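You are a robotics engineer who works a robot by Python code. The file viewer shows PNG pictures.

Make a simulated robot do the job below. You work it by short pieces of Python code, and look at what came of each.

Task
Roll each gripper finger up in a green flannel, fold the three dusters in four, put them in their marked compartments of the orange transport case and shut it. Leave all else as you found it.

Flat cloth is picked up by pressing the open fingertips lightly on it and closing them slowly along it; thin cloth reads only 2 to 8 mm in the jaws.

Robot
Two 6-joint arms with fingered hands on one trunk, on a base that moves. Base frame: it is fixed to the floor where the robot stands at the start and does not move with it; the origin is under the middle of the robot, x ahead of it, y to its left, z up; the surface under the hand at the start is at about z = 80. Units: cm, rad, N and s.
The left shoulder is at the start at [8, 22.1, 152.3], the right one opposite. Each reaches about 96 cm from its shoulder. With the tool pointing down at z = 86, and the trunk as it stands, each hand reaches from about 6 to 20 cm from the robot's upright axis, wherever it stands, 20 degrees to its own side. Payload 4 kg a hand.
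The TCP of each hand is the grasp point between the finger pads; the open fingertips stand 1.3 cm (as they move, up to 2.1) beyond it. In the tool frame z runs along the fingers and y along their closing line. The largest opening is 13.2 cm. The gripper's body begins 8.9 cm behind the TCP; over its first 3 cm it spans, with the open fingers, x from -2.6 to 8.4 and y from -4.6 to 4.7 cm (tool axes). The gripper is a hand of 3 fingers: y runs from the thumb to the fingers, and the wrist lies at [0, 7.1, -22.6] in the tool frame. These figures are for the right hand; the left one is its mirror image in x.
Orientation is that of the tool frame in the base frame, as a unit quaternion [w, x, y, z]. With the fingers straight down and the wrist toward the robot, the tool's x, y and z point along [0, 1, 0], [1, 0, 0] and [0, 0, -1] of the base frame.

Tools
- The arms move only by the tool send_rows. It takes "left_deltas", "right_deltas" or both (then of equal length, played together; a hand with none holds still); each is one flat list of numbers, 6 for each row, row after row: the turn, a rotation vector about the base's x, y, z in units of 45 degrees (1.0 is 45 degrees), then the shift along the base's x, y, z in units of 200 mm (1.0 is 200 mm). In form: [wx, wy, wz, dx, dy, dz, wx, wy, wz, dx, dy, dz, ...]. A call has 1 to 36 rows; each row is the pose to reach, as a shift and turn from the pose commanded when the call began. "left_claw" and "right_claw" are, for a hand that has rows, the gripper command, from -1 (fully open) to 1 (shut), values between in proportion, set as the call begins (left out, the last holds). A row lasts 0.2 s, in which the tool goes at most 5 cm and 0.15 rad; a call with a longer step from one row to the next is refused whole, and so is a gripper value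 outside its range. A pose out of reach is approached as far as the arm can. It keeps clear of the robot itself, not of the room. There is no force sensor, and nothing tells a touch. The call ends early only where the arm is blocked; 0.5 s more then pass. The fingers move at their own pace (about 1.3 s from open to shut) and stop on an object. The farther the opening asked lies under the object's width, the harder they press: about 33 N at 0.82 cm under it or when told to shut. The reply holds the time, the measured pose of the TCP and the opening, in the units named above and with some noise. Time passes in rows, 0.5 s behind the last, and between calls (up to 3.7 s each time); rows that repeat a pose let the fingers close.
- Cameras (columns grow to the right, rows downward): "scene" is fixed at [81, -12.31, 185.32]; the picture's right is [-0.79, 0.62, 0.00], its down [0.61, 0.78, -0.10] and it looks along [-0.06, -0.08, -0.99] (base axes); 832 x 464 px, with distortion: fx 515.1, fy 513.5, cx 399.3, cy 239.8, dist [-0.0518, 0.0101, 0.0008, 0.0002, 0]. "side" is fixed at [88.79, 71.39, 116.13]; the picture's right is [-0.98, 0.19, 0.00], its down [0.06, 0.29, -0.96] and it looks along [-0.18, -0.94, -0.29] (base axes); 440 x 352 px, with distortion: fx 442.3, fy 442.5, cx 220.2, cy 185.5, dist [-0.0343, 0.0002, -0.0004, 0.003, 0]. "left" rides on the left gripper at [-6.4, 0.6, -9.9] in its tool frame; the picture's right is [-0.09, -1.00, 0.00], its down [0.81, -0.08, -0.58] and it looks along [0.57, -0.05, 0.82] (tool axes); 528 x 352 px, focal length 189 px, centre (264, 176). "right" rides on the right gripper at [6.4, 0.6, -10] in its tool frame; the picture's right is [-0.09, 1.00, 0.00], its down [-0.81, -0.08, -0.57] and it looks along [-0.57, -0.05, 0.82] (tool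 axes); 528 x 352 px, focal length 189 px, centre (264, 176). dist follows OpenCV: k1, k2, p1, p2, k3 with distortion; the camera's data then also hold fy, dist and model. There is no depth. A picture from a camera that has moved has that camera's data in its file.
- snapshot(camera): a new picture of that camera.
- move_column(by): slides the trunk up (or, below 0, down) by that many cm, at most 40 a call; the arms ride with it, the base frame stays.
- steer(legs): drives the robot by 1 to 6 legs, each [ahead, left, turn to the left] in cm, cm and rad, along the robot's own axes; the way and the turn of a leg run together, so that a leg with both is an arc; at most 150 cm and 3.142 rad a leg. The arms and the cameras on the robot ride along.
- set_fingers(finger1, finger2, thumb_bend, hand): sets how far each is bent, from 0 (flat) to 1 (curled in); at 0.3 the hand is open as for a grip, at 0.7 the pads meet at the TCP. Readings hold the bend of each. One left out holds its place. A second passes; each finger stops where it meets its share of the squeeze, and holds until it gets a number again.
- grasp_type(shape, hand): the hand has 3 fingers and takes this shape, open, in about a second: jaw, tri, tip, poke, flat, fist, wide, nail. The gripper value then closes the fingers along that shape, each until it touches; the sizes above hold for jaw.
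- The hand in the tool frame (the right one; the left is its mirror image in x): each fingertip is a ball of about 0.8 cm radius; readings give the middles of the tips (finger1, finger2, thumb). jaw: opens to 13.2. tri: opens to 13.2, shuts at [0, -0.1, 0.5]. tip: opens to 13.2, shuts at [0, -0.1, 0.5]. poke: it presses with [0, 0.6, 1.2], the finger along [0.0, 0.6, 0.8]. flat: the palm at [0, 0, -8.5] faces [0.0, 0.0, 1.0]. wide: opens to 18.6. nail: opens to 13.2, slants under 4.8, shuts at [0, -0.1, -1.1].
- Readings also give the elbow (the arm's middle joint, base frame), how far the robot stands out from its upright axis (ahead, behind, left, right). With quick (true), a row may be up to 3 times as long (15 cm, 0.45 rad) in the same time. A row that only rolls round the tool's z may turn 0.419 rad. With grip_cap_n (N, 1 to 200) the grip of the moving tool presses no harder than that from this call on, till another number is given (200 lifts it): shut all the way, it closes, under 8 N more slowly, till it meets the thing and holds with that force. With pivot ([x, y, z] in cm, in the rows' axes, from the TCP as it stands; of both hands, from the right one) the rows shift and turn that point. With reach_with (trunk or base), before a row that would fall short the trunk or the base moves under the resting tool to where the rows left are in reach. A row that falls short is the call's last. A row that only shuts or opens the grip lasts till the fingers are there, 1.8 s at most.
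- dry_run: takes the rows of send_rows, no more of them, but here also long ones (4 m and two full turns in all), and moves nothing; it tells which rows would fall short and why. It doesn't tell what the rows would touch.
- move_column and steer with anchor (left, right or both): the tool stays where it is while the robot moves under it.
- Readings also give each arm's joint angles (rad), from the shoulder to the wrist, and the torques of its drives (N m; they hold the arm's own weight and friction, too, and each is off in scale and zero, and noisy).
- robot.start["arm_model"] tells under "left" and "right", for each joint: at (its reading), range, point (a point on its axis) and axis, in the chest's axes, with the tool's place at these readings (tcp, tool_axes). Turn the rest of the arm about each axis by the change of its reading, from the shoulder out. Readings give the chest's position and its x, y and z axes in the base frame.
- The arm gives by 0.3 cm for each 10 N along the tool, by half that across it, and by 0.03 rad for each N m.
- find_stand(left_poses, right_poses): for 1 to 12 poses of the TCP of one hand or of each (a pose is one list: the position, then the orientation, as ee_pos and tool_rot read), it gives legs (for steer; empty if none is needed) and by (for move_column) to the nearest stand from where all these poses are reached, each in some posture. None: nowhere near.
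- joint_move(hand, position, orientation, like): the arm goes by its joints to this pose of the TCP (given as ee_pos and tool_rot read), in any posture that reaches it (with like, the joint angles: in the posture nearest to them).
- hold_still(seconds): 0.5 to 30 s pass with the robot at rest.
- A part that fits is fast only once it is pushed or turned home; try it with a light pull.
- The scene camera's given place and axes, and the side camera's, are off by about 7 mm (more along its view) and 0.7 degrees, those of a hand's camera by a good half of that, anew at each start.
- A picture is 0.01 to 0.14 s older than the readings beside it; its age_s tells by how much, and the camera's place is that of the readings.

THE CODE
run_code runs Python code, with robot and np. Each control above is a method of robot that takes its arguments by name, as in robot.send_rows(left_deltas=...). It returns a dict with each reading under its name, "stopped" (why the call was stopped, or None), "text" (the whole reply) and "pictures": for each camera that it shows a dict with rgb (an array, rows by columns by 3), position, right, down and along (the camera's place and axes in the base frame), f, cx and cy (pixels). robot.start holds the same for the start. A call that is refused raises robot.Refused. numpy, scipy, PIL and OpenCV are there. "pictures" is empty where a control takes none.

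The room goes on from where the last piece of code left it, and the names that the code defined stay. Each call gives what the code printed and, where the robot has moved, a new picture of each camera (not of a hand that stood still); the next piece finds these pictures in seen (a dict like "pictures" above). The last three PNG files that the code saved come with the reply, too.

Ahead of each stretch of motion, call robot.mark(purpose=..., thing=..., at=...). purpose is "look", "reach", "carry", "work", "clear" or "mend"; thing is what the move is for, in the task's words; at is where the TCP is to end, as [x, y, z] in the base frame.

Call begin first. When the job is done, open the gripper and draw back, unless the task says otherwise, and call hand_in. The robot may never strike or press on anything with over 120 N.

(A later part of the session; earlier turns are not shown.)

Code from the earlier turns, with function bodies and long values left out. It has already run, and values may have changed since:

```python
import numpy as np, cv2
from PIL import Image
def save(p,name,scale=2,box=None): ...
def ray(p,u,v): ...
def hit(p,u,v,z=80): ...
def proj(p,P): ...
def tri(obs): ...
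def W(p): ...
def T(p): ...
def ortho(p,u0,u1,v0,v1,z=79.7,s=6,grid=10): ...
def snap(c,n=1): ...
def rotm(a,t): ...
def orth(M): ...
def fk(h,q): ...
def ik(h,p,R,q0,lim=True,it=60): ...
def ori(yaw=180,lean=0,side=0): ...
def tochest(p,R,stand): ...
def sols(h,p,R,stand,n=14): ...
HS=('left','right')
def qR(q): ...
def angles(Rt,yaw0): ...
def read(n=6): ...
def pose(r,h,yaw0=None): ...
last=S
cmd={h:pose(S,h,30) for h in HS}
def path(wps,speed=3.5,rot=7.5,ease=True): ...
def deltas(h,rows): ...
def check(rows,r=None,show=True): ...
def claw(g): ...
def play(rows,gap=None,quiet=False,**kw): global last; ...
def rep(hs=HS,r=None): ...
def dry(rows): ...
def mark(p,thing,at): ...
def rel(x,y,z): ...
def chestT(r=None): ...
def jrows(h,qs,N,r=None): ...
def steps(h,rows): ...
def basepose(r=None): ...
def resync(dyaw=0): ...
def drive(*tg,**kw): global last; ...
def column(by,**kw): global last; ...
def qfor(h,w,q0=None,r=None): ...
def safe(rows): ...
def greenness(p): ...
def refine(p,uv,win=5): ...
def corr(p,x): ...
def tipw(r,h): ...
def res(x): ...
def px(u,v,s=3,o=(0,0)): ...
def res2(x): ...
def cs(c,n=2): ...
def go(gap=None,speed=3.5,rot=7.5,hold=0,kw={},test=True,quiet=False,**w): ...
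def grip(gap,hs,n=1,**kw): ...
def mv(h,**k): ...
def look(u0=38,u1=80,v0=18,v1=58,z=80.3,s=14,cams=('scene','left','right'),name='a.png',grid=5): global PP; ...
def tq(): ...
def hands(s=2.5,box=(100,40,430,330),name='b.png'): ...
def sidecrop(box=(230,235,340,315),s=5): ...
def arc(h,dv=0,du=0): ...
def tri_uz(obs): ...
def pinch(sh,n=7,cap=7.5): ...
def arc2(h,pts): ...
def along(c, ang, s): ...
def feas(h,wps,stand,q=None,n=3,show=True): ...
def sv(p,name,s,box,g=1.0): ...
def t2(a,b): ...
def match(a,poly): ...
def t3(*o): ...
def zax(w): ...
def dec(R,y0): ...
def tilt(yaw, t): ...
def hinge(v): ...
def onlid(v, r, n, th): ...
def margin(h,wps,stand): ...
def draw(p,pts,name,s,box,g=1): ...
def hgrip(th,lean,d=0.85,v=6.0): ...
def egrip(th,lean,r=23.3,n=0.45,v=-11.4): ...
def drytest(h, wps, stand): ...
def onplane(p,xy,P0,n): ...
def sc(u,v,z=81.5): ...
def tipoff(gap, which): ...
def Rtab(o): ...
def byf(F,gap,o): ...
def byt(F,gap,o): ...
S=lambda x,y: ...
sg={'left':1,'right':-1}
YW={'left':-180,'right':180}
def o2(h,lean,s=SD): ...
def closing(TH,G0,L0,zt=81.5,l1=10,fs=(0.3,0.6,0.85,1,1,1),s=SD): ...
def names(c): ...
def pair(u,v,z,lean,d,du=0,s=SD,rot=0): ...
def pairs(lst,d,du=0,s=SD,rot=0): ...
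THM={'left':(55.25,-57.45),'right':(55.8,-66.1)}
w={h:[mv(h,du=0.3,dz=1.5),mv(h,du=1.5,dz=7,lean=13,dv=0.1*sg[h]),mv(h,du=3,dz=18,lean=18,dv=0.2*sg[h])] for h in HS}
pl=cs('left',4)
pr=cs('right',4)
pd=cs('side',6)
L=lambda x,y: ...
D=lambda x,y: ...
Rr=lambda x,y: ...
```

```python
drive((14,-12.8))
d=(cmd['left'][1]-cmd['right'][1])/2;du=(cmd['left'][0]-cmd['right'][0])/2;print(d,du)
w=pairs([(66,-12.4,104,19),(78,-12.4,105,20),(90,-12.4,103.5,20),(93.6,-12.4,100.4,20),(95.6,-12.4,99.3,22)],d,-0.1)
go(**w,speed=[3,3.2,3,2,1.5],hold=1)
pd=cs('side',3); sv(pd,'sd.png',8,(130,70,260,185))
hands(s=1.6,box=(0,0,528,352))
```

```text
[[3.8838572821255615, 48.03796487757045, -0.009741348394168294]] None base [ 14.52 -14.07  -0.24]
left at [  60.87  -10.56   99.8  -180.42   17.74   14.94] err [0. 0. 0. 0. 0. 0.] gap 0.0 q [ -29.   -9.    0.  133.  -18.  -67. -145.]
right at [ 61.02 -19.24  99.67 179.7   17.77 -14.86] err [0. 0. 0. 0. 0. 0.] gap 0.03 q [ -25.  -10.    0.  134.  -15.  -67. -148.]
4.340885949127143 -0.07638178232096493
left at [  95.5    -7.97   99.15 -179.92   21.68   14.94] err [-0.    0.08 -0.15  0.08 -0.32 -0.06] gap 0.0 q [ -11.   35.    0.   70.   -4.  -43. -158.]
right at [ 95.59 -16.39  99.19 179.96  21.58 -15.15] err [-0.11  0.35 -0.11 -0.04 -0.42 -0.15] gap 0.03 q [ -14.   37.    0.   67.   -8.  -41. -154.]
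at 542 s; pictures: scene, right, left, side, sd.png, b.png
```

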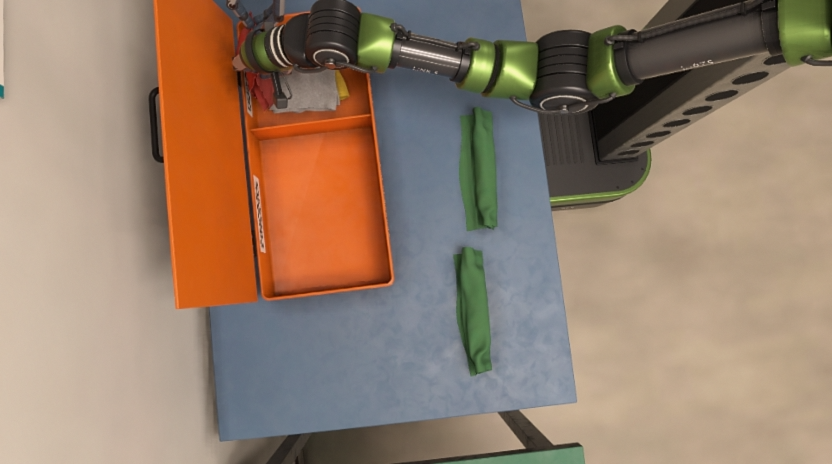

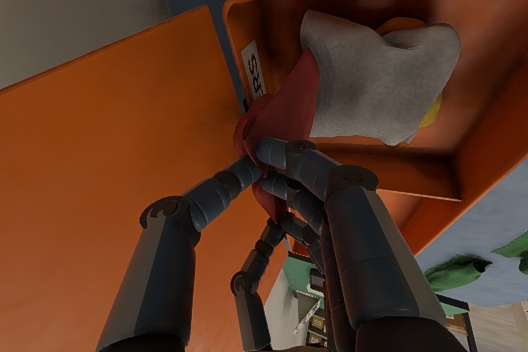

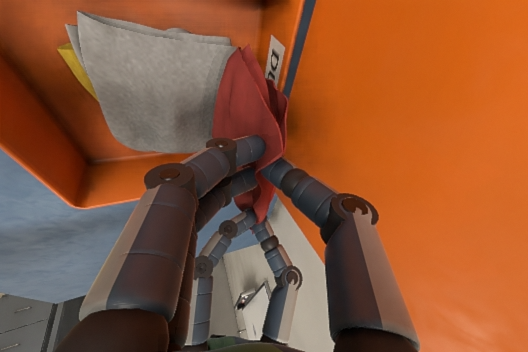

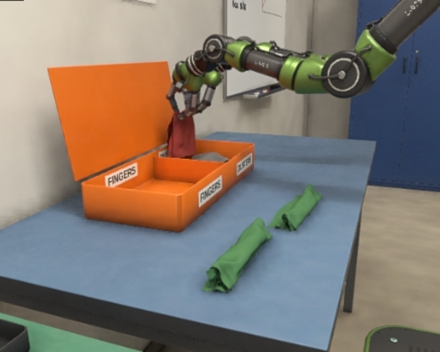

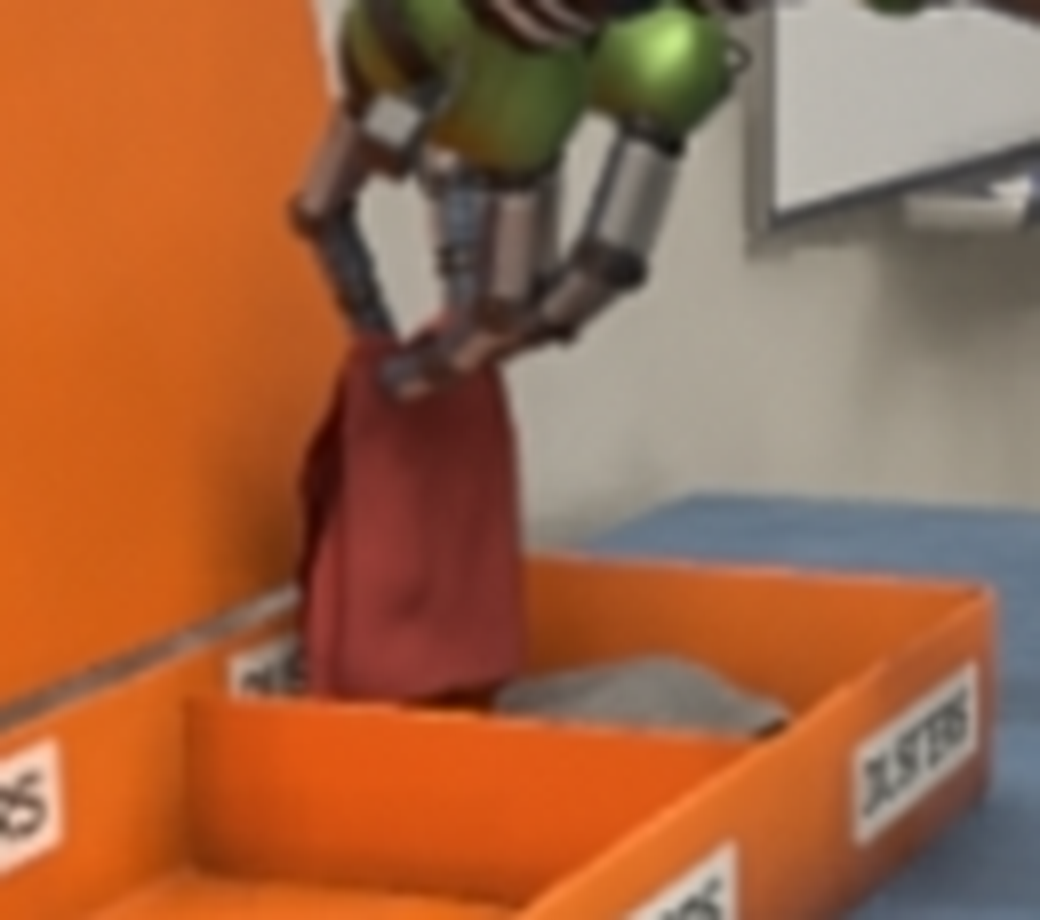

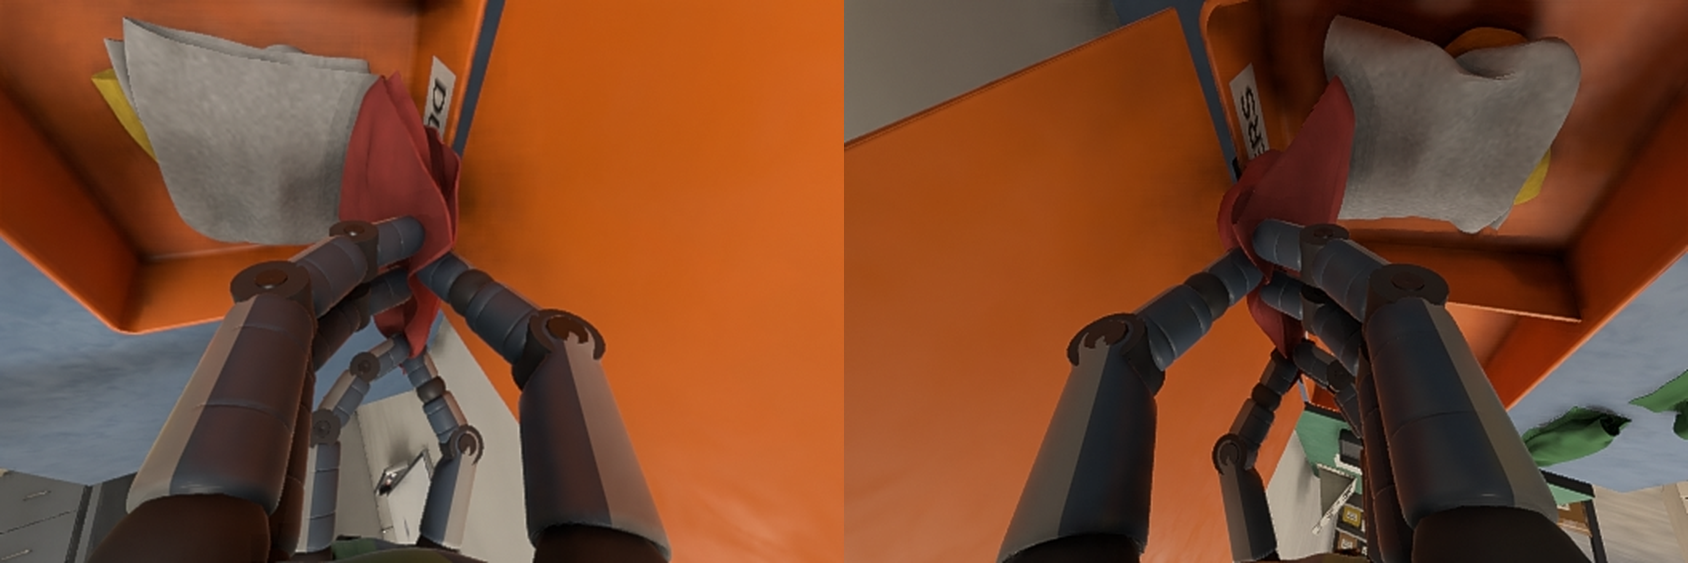

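```python
w2=pairs([(94.7,-12.4,97.6,24),(92.6,-12.4,95,26),(89.3,-12.4,91.8,25),(86,-12.4,88.8,18),(84.3,-12.4,86.8,9)],d,-0.1)
go(**w2,speed=1.8,hold=1);tq()
ps=cs('scene',3);sv(ps,'sc.png',6,(215,0,385,140),0.8)
pd=cs('side',3); sv(pd,'sd.png',8,(150,90,280,185))
hands(s=1.6,box=(0,0,528,352))
```

```text
left at [  84.07   -7.73   86.85 -180.      8.92   15.16] err [-0.13  0.33  0.05 -0.   -0.08  0.16] gap 0.0 q [ -12.   22.    0.   76.    1.  -47. -162.]
right at [ 84.53 -16.32  86.86 179.82   9.28 -15.05] err [ 0.13  0.42  0.06 -0.18  0.28 -0.05] gap 0.03 q [ -15.   24.    0.   72.   -3.  -45. -157.]
tq [ 2.27 11.9   0.16 12.09 -0.23  0.62  0.07] [ 1.   18.35 -0.44  4.75 -0.65  0.37 -0.18]
tips [-1.15  0.68  0.6   1.18  0.9   0.42 -0.02 -0.71  0.42] [ 1.23  0.37  0.52 -1.17  0.41  0.48  0.   -0.89  0.32]
at 550 s; pictures: scene, right, left, side, sc.png, sd.png, b.png
```

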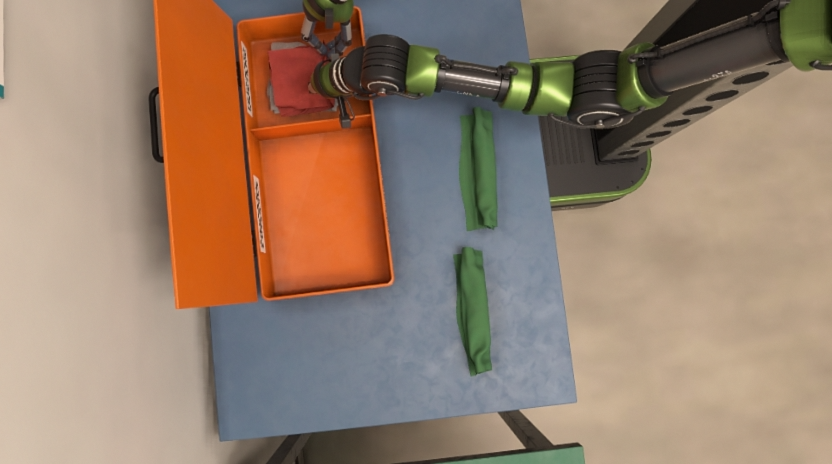

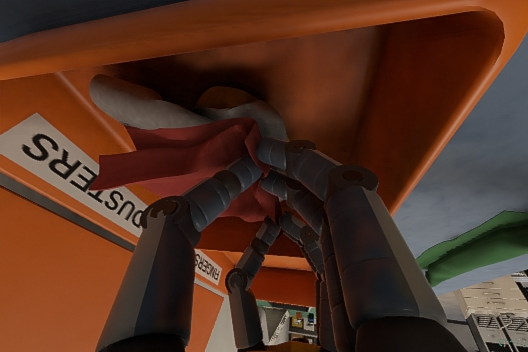

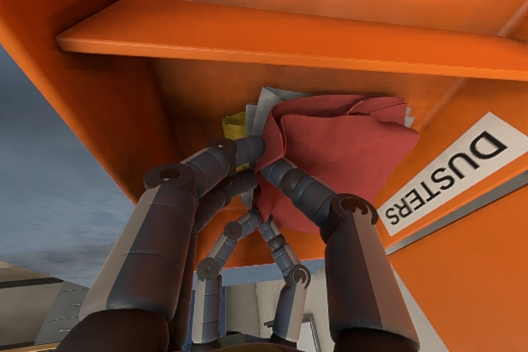

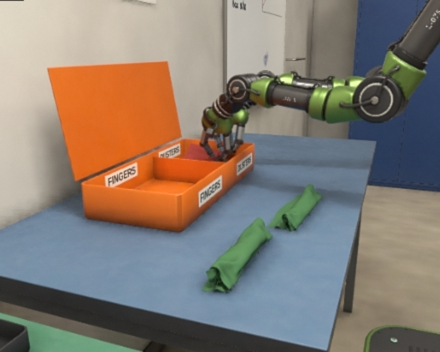

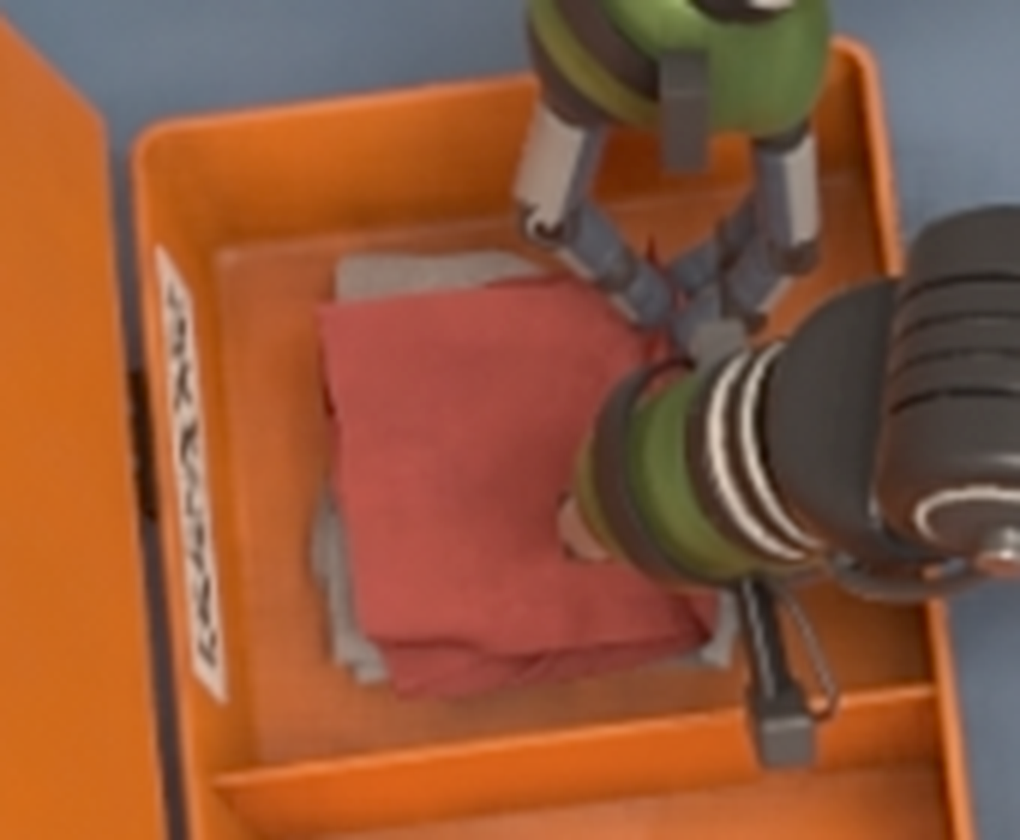

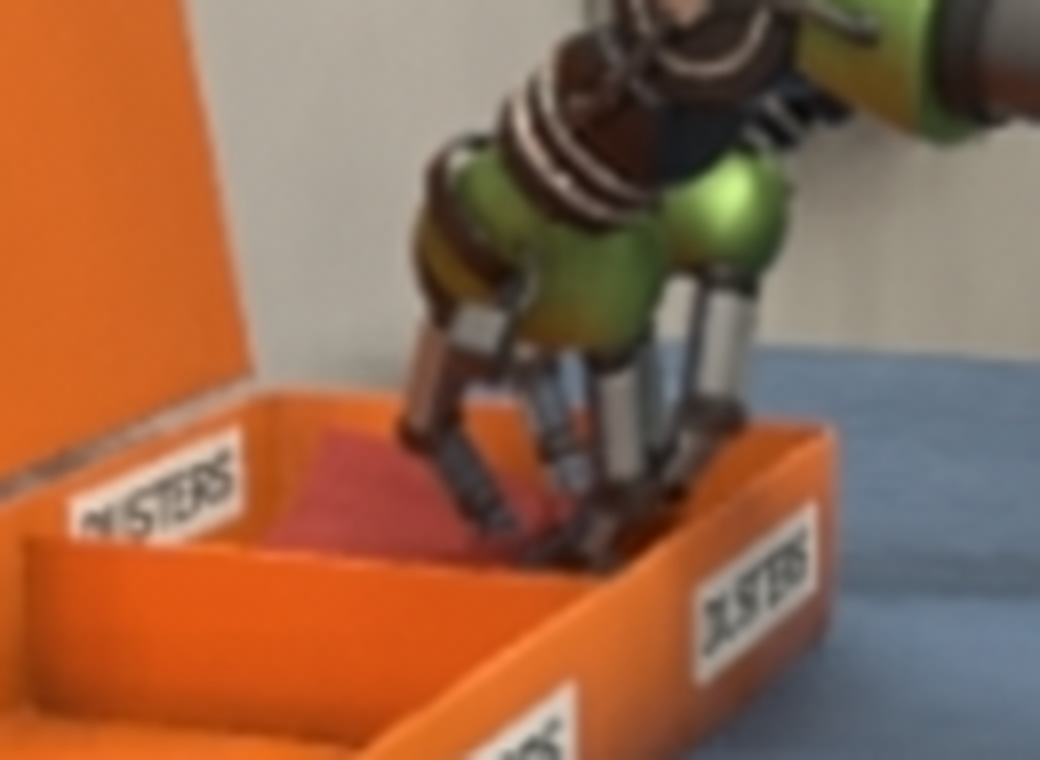

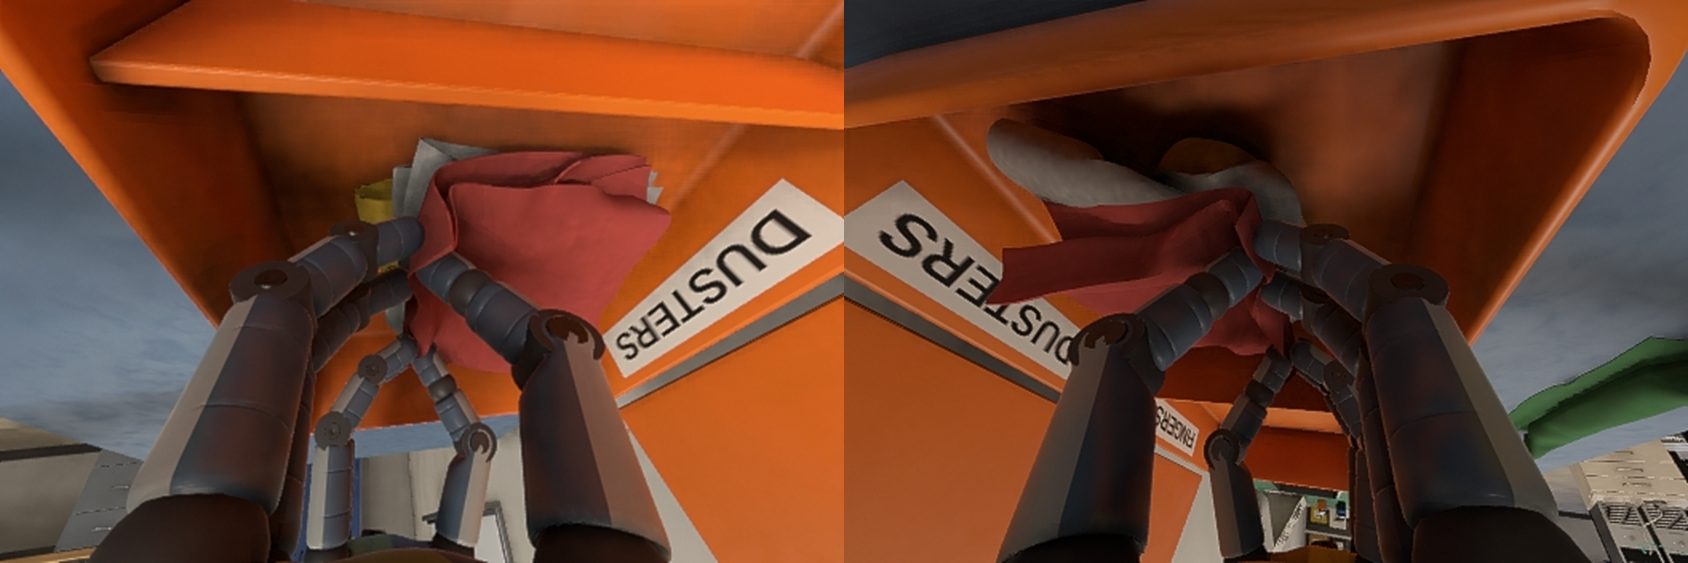

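```python
go(**pairs([(84.4,-12.4,86.1,7)],d,-0.1),speed=0.8,quiet=True)
mark('clear','red duster',[58,-12,96])
w2=pairs([(84.5,-12.4,86.1,5),(84.0,-12.4,86.6,0),(83.6,-12.4,89,-1),(82,-12.4,94.5,4)],d+0.2,0)
for a,dd,s in [((72,-13,97,6),7,9),((58,-14,95,3),10.4,0)]:
    p_=pair(*a,dd,0,s)
    for h in HS:w2[h].append(p_[h])
check(path(w2,[0.3,0.8,1.5,3,3.5,4]))
go(**w2,speed=[0.3,0.8,1.5,3,3.5,4],rot=5,gap=3.2)
ps=cs('scene',4);sv(ps,'sc.png',9,(235,10,375,130),1.0)
pd=cs('side',4); sv(pd,'sd.png',10,(160,120,260,185))
hands(s=1.6,box=(0,0,528,352))
```

```text
left 14 rows; err 0.0 at 5 qmin [ -24.   -8.    0.   68.  -16.  -82. -165.] qmax [ -11.   28.    0.  129.    5.  -47. -160.] maxstep 8.0 elbow zmin 102.4 wrist umax 77.0
right 14 rows; err 0.01 at 0 qmin [ -22.   -8.    0.   66.  -15.  -81. -162.] qmax [ -13.   29.    0.  130.    4.  -46. -159.] maxstep 8.0 elbow zmin 102.5 wrist umax 77.0
wrist dist min 20.2
left at [  58.03   -3.74   95.01 -180.17    3.06    0.38] err [ 0.03 -0.14  0.01 -0.17  0.06  0.38] gap 3.28 q [ -24.   -8.    0.  130.  -16.  -81. -160.]
right at [ 58.06 -24.26  94.92 179.94   2.87   0.01] err [ 0.06  0.14 -0.08 -0.06 -0.13  0.01] gap 3.22 q [ -23.   -8.    0.  130.  -16.  -82. -160.]
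at 555 s; pictures: scene, right, left, side, sc.png, sd.png, b.png
```

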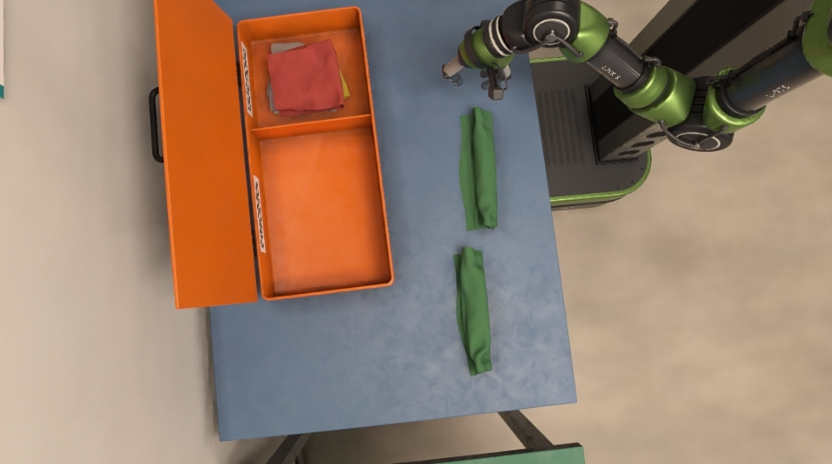

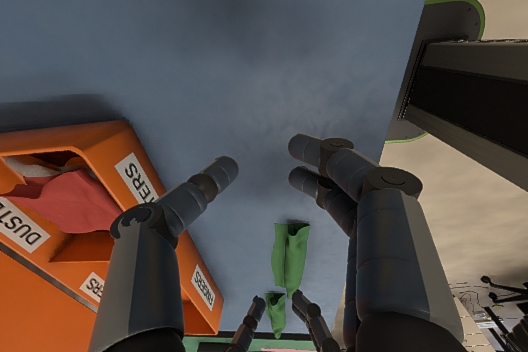

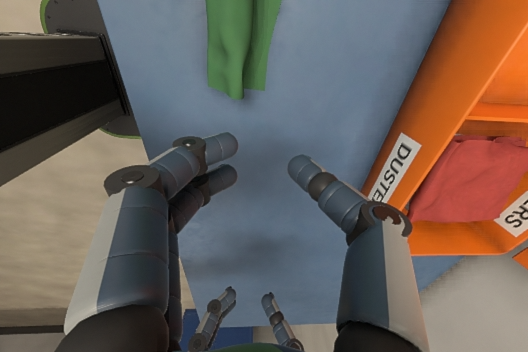

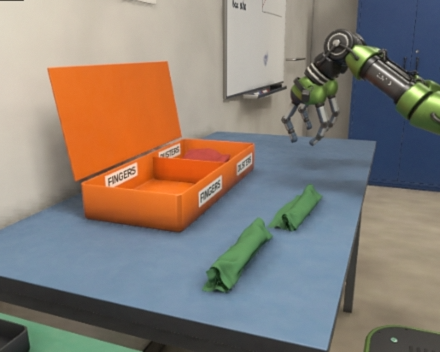

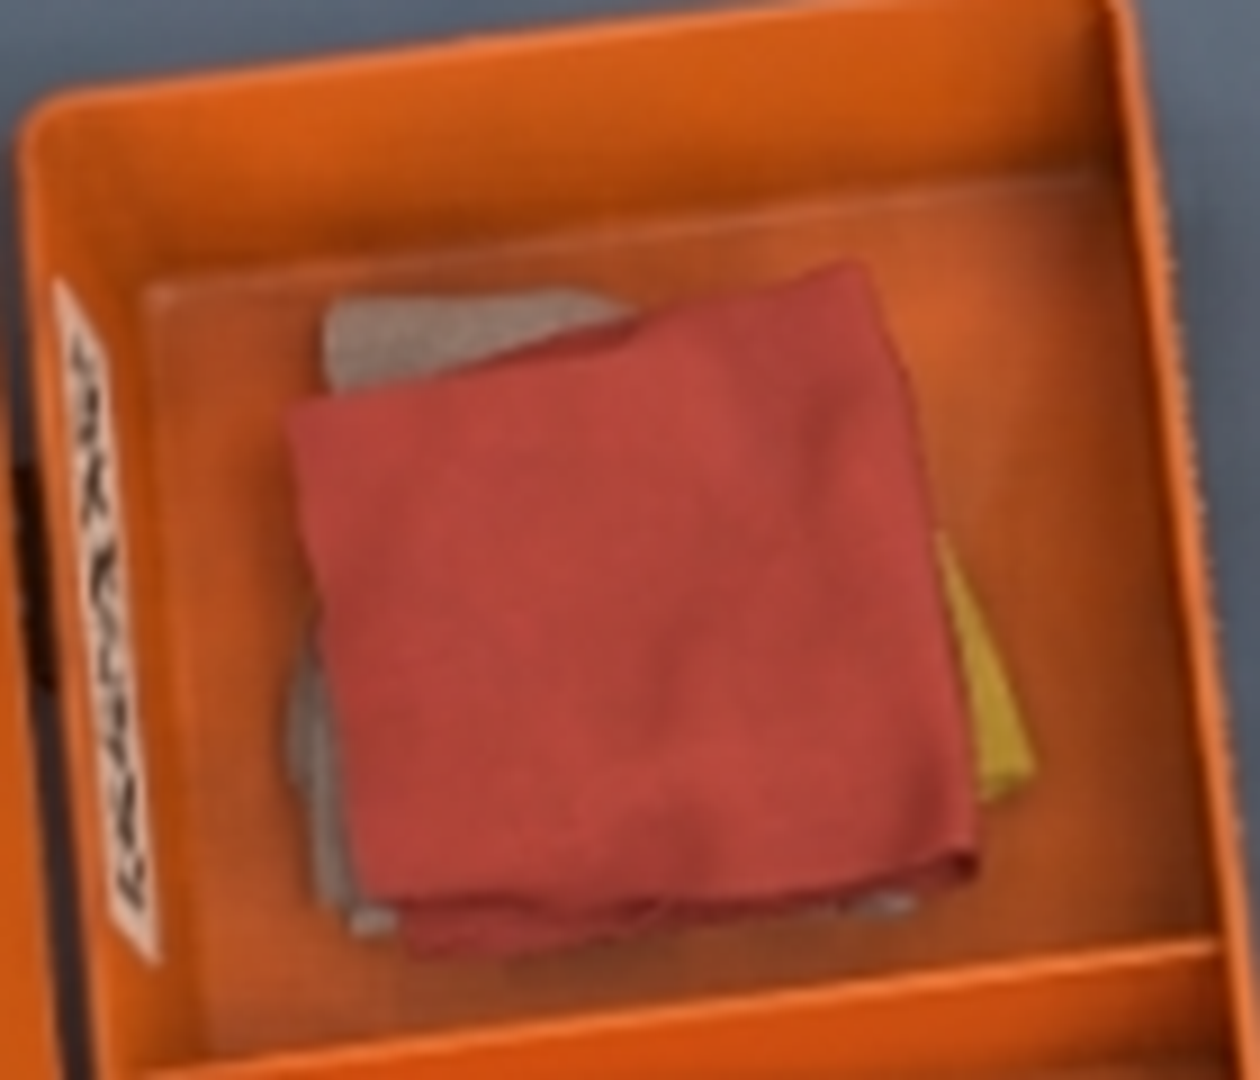

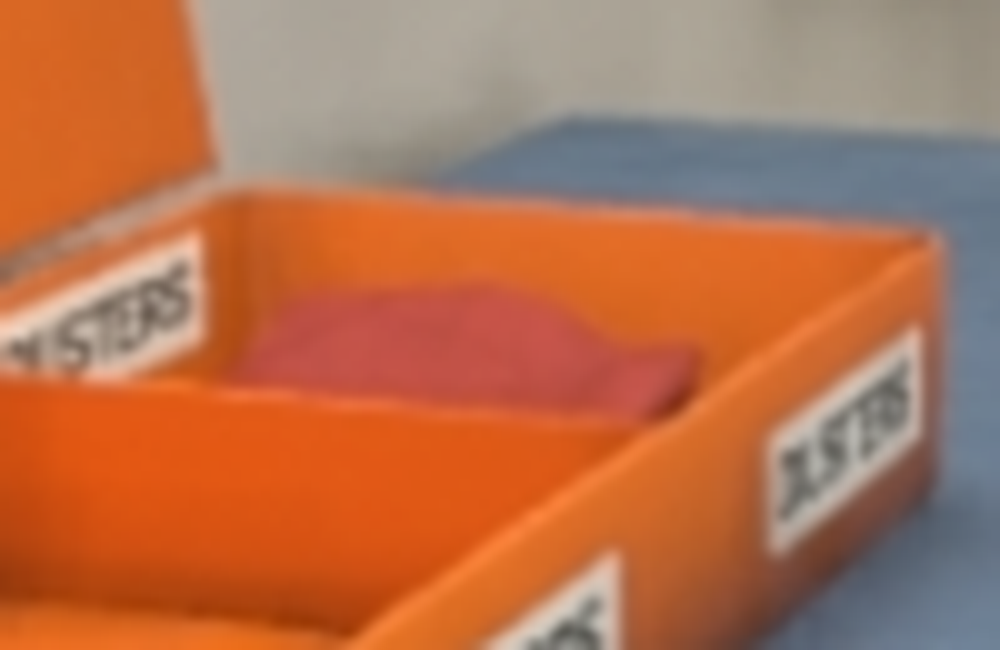

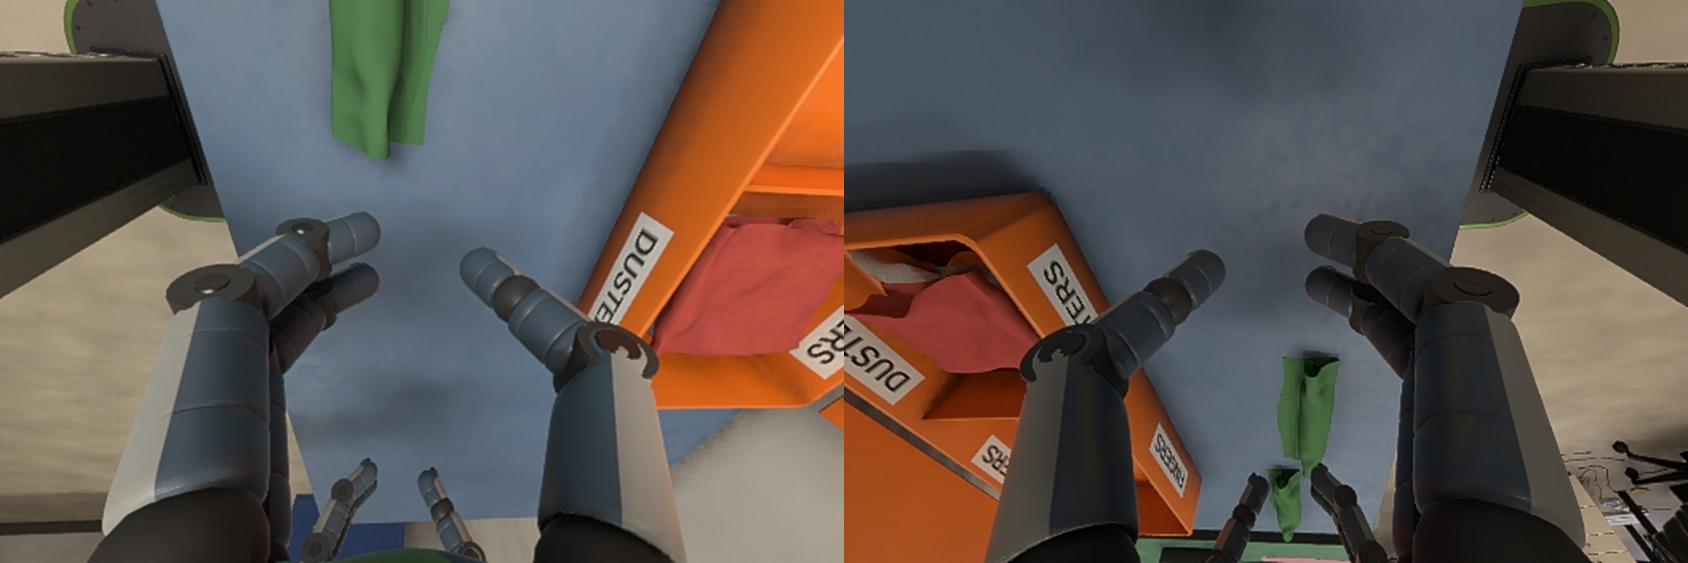

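```python
ps=cs('scene',8);pr=cs('right',6);pd=cs('side',8);pl=cs('left',4)
Image.fromarray(ortho(ps,46,68,-6,54,81.5,22,2)).save('a.png')
sv(pd,'sd.png',8,(190,175,335,305),0.8)
sv(pr,'b.png',9,(255,210,330,348),0.6)
```

```text
at 555 s; pictures: a.png, sd.png, b.png
```

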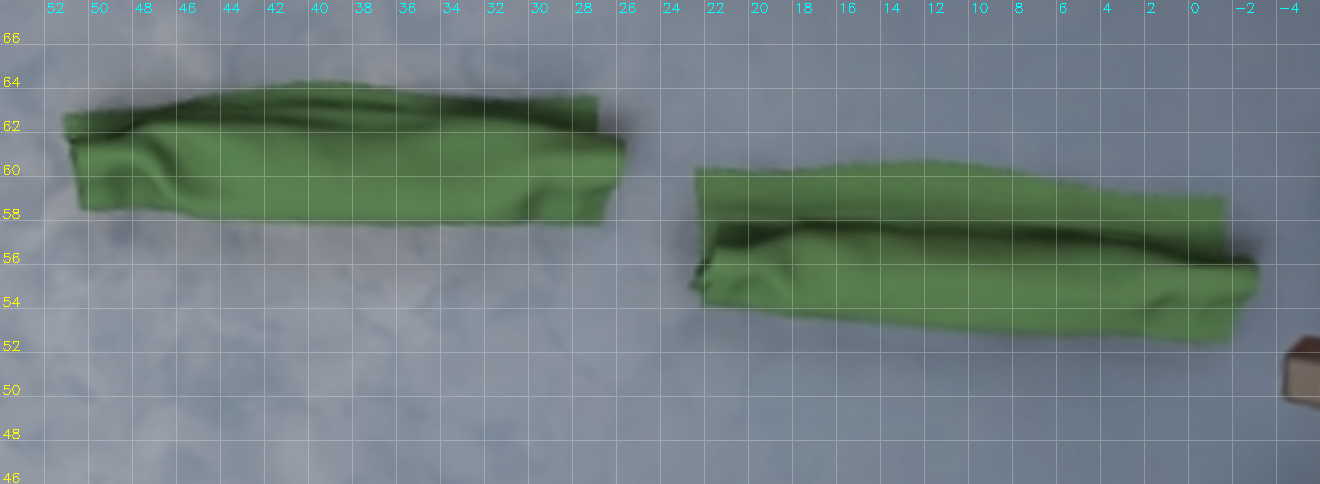

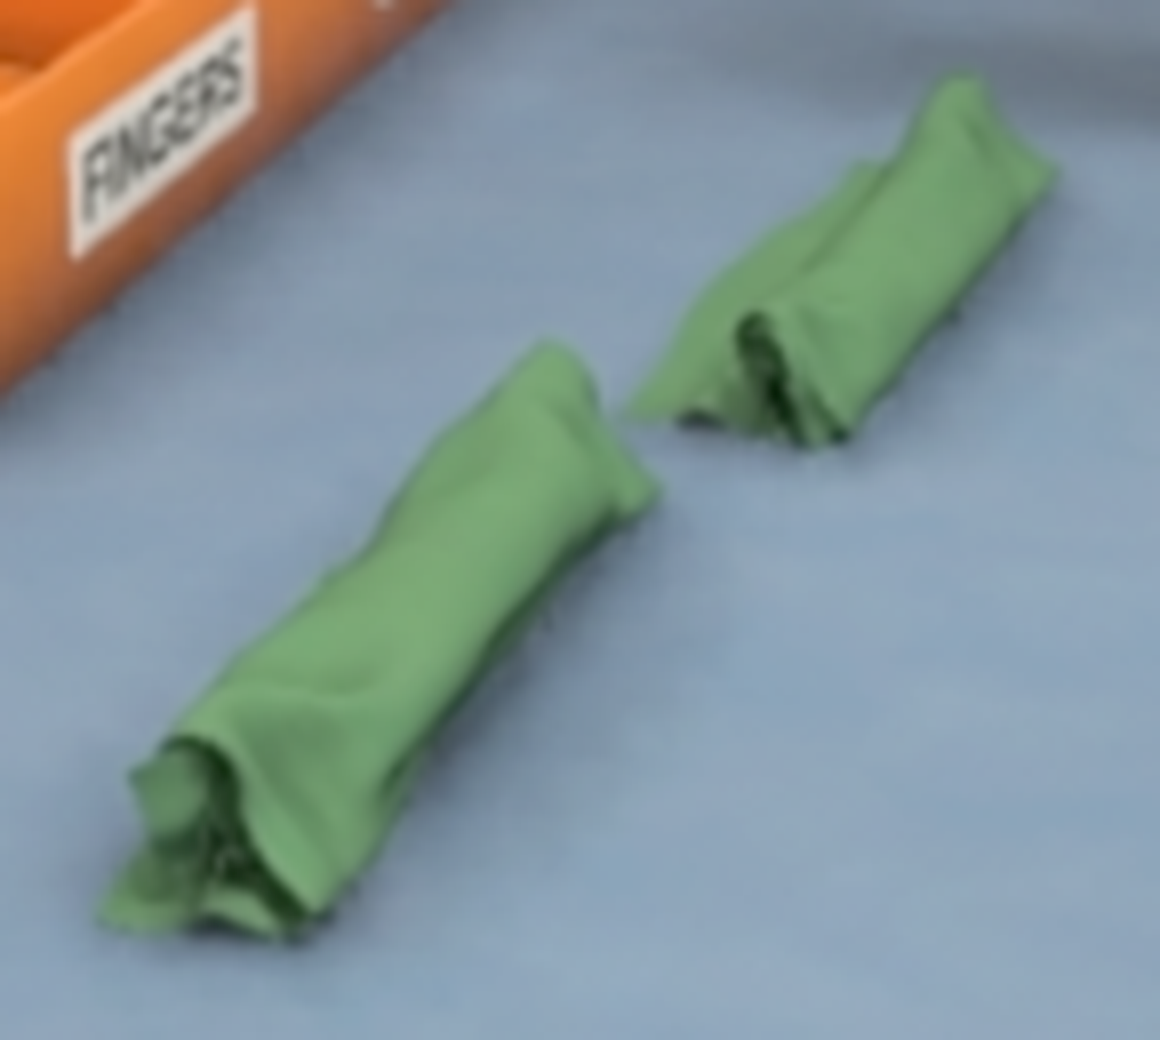

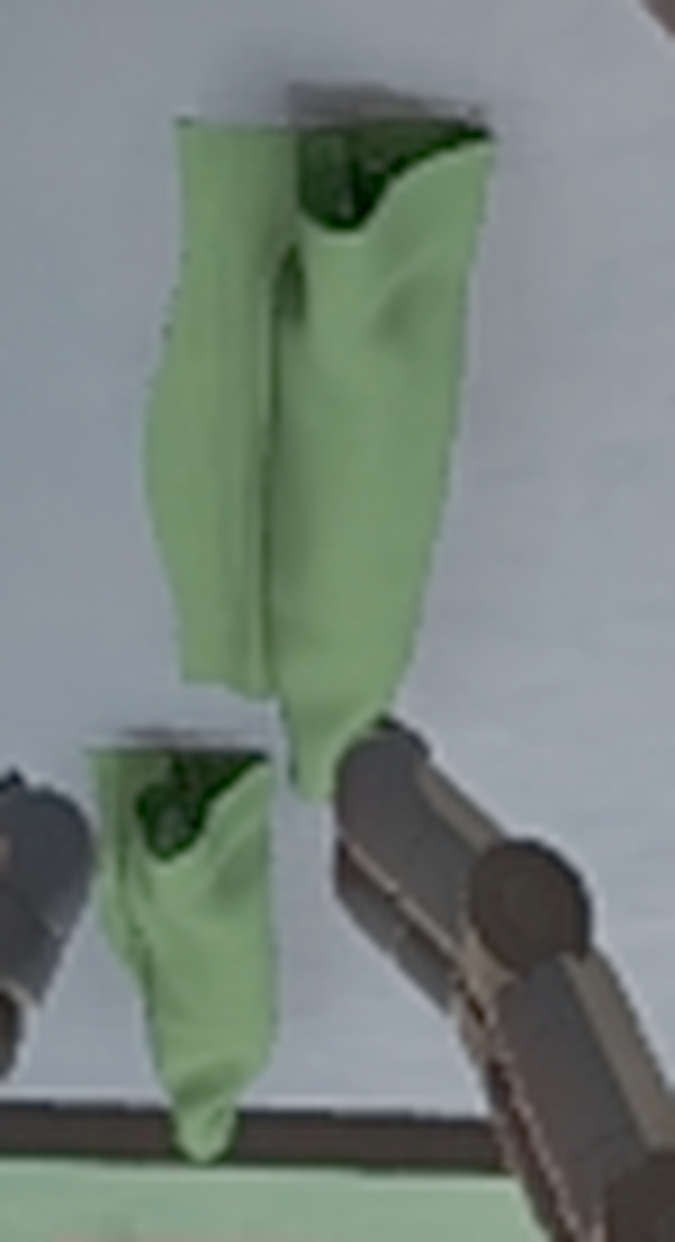

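```python
zc=T(last['chest position'])[2];print(zc)
R2={'left':[55.6,20.2,81.2,-182,-2.5,0],'right':[54.5,0.0,81.2,178,-2.5,0]}
R1={'left':[60.2,48.5,81.2,-180,-2.5,0],'right':[60.0,28.6,81.2,180,-2.5,0]}
def carry(Rk,u):
    return {h:[list(np.array(Rk[h])+[0,0,9,0,0,0]),Rk[h],list(np.array(Rk[h])+[2,0,13,0,4,0]),[78,15.1+10*sg[h],95.5,YW[h]+1.3,4,0],[u,15.1+10*sg[h],92,YW[h]+1.3,4,0],[u,15.1+10*sg[h],81.8,YW[h]+1.3,2,0]] for h in HS}
for st in [(18,12.5,0,zc),(20,12.5,0,zc),(22,12.5,0,zc),(22,15,0,zc)]:
    for h in HS:feas(h,carry(R2,92.8)[h],st)
for st in [(20,19,0,zc),(16,19,0,zc),(12,24,0,zc),(12,28,0,zc),(12,32,0,zc)]:
    for h in HS:feas(h,carry(R1,85)[h],st)
```

```text
140.02
left (18, 12.5, 0, np.float64(140.02)) err 0.01 at 2.3 qmin [ -31.  -16.    0.   42.  -19.  -83. -168.] qmax [  -9.   39.    0.  132.   -9.  -40. -148.]
right (18, 12.5, 0, np.float64(140.02)) err 0.02 at 5.0 qmin [ -24.  -21.    0.   36.  -17.  -81. -165.] qmax [ -14.   42.    0.  136.  -11.  -38. -151.]
left (20, 12.5, 0, np.float64(140.02)) err 0.02 at 2.3 qmin [ -34.  -19.    0.   51.  -20.  -83. -168.] qmax [ -10.   34.    0.  134.   -9.  -44. -145.]
right (20, 12.5, 0, np.float64(140.02)) err 0.01 at 2.3 qmin [ -26.  -24.    0.   46.  -18.  -82. -165.] qmax [ -14.   36.    0.  138.  -11.  -42. -149.]
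left (22, 12.5, 0, np.float64(140.02)) err 0.02 at 2.3 qmin [ -36.  -22.    0.   58.  -22.  -84. -167.] qmax [ -10.   29.    0.  136.   -9.  -47. -142.]
right (22, 12.5, 0, np.float64(140.02)) err 0.02 at 2.3 qmin [ -28.  -27.    0.   54.  -20.  -82. -165.] qmax [ -15.   32.    0.  140.  -11.  -46. -146.]
left (22, 15, 0, np.float64(140.02)) err 0.02 at 2.3 qmin [ -41.  -19.    0.   56.  -24.  -86. -165.] qmax [ -13.   30.    0.  134.  -11.  -46. -138.]
right (22, 15, 0, np.float64(140.02)) err 0.02 at 2.3 qmin [ -22.  -29.    0.   57.  -16.  -81. -168.] qmax [ -12.   30.    0.  141.   -9.  -46. -153.]
left (20, 19, 0, np.float64(140.02)) err 14.03 at 1.0 qmin [ -21.  -16.    0.   70.  -16.  -81. -172.] qmax [  16.   22.    0.  132.   11.  -53. -155.]
right (20, 19, 0, np.float64(140.02)) err 0.02 at 3.0 qmin [ -51.    4.    0.   75.  -30.  -89. -172.] qmax [  -9.   19.    0.  114.   -6.  -52. -127.]
left (16, 19, 0, np.float64(140.02)) err 12.75 at 1.0 qmin [ -20.  -10.    0.   59.  -16.  -81. -172.] qmax [  14.   29.    0.  126.    9.  -49. -155.]
right (16, 19, 0, np.float64(140.02)) err 0.09 at 3.7 qmin [ -47.    8.    0.   65.  -29.  -86. -172.] qmax [  -9.   25.    0.  108.   -6.  -48. -131.]
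left (12, 24, 0, np.float64(140.02)) err 6.81 at 1.0 qmin [ -23.   -6.    0.   34.  -23.  -79. -172.] qmax [   4.   43.    0.  121.    3.  -40. -146.]
right (12, 24, 0, np.float64(140.02)) err 3.34 at 4.0 qmin [ -38.    7.    0.   53.  -24.  -83. -172.] qmax [  -3.   33.    0.  106.   -1.  -44. -139.]
left (12, 28, 0, np.float64(140.02)) err 3.06 at 2.0 qmin [ -27.   -6.    0.   15.  -31.  -79. -172.] qmax [  -3.   53.    0.  121.   -2.  -33. -134.]
right (12, 28, 0, np.float64(140.02)) err 6.24 at 5.0 qmin [ -34.    4.    0.   53.  -21.  -83. -172.] qmax [   1.   33.    0.  110.    2.  -44. -143.]
left (12, 32, 0, np.float64(140.02)) err 1.95 at 5.0 qmin [ -31.   -6.    0.   22.  -30.  -79. -172.] qmax [  -9.   52.    0.  121.   -6.  -37. -134.]
right (12, 32, 0, np.float64(140.02)) err 9.43 at 5.0 qmin [ -29.    1.    0.   52.  -19.  -82. -172.] qmax [   6.   33.    0.  114.    6.  -44. -149.]
at 555 s; pictures: none, as the robot has not moved
```

```python
mark('reach','finger rolled in green flannel (second roll)',[55,10,81.2])
drive((20,12.5))
w={h:[list(np.array(R2[h])+[0.5,0,9,0,1,0]),list(np.array(R2[h])+[0,0,5.5,0,0,0])] for h in HS}
go(**w,speed=[3,2],gap=5.1)
pl=cs('left',4);pr=cs('right',4)
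sv(pl,'a.png',3,(120,20,440,300),0.9)
sv(pr,'b.png',3,(100,20,420,300),0.7)
Image.fromarray(np.hstack([ortho(pl,46,66,10,28,81,26,2),ortho(pr,46,66,-8,10,81,26,2)])).save('c.png')
```

```text
[[5.416874608617504, 26.563696264959717, 0.004258651605831609]] None base [19.84 13.31 -0.07]
left at [  63.21   23.41   94.92 -179.91    3.07    0.12] err [0. 0. 0. 0. 0. 0.] gap 3.28 q [ -24.   -8.    0.  130.  -16.  -82. -160.]
right at [ 63.52   3.02  94.97 180.1    2.93  -0.09] err [0. 0. 0. 0. 0. 0.] gap 3.22 q [ -23.   -8.    0.  130.  -16.  -82. -160.]
left at [  55.6    20.43   86.71 -181.75   -2.63    0.21] err [ 0.    0.23  0.01  0.25 -0.13  0.21] gap 5.08 q [ -34.  -17.    0.  124.  -20.  -75. -148.]
right at [ 54.4    0.24  86.73 177.99  -2.36  -0.03] err [-0.1   0.24  0.03 -0.01  0.14 -0.03] gap 5.05 q [ -24.  -24.    0.  129.  -16.  -71. -154.]
at 560 s; pictures: scene, right, left, side, a.png, b.png, c.png
```

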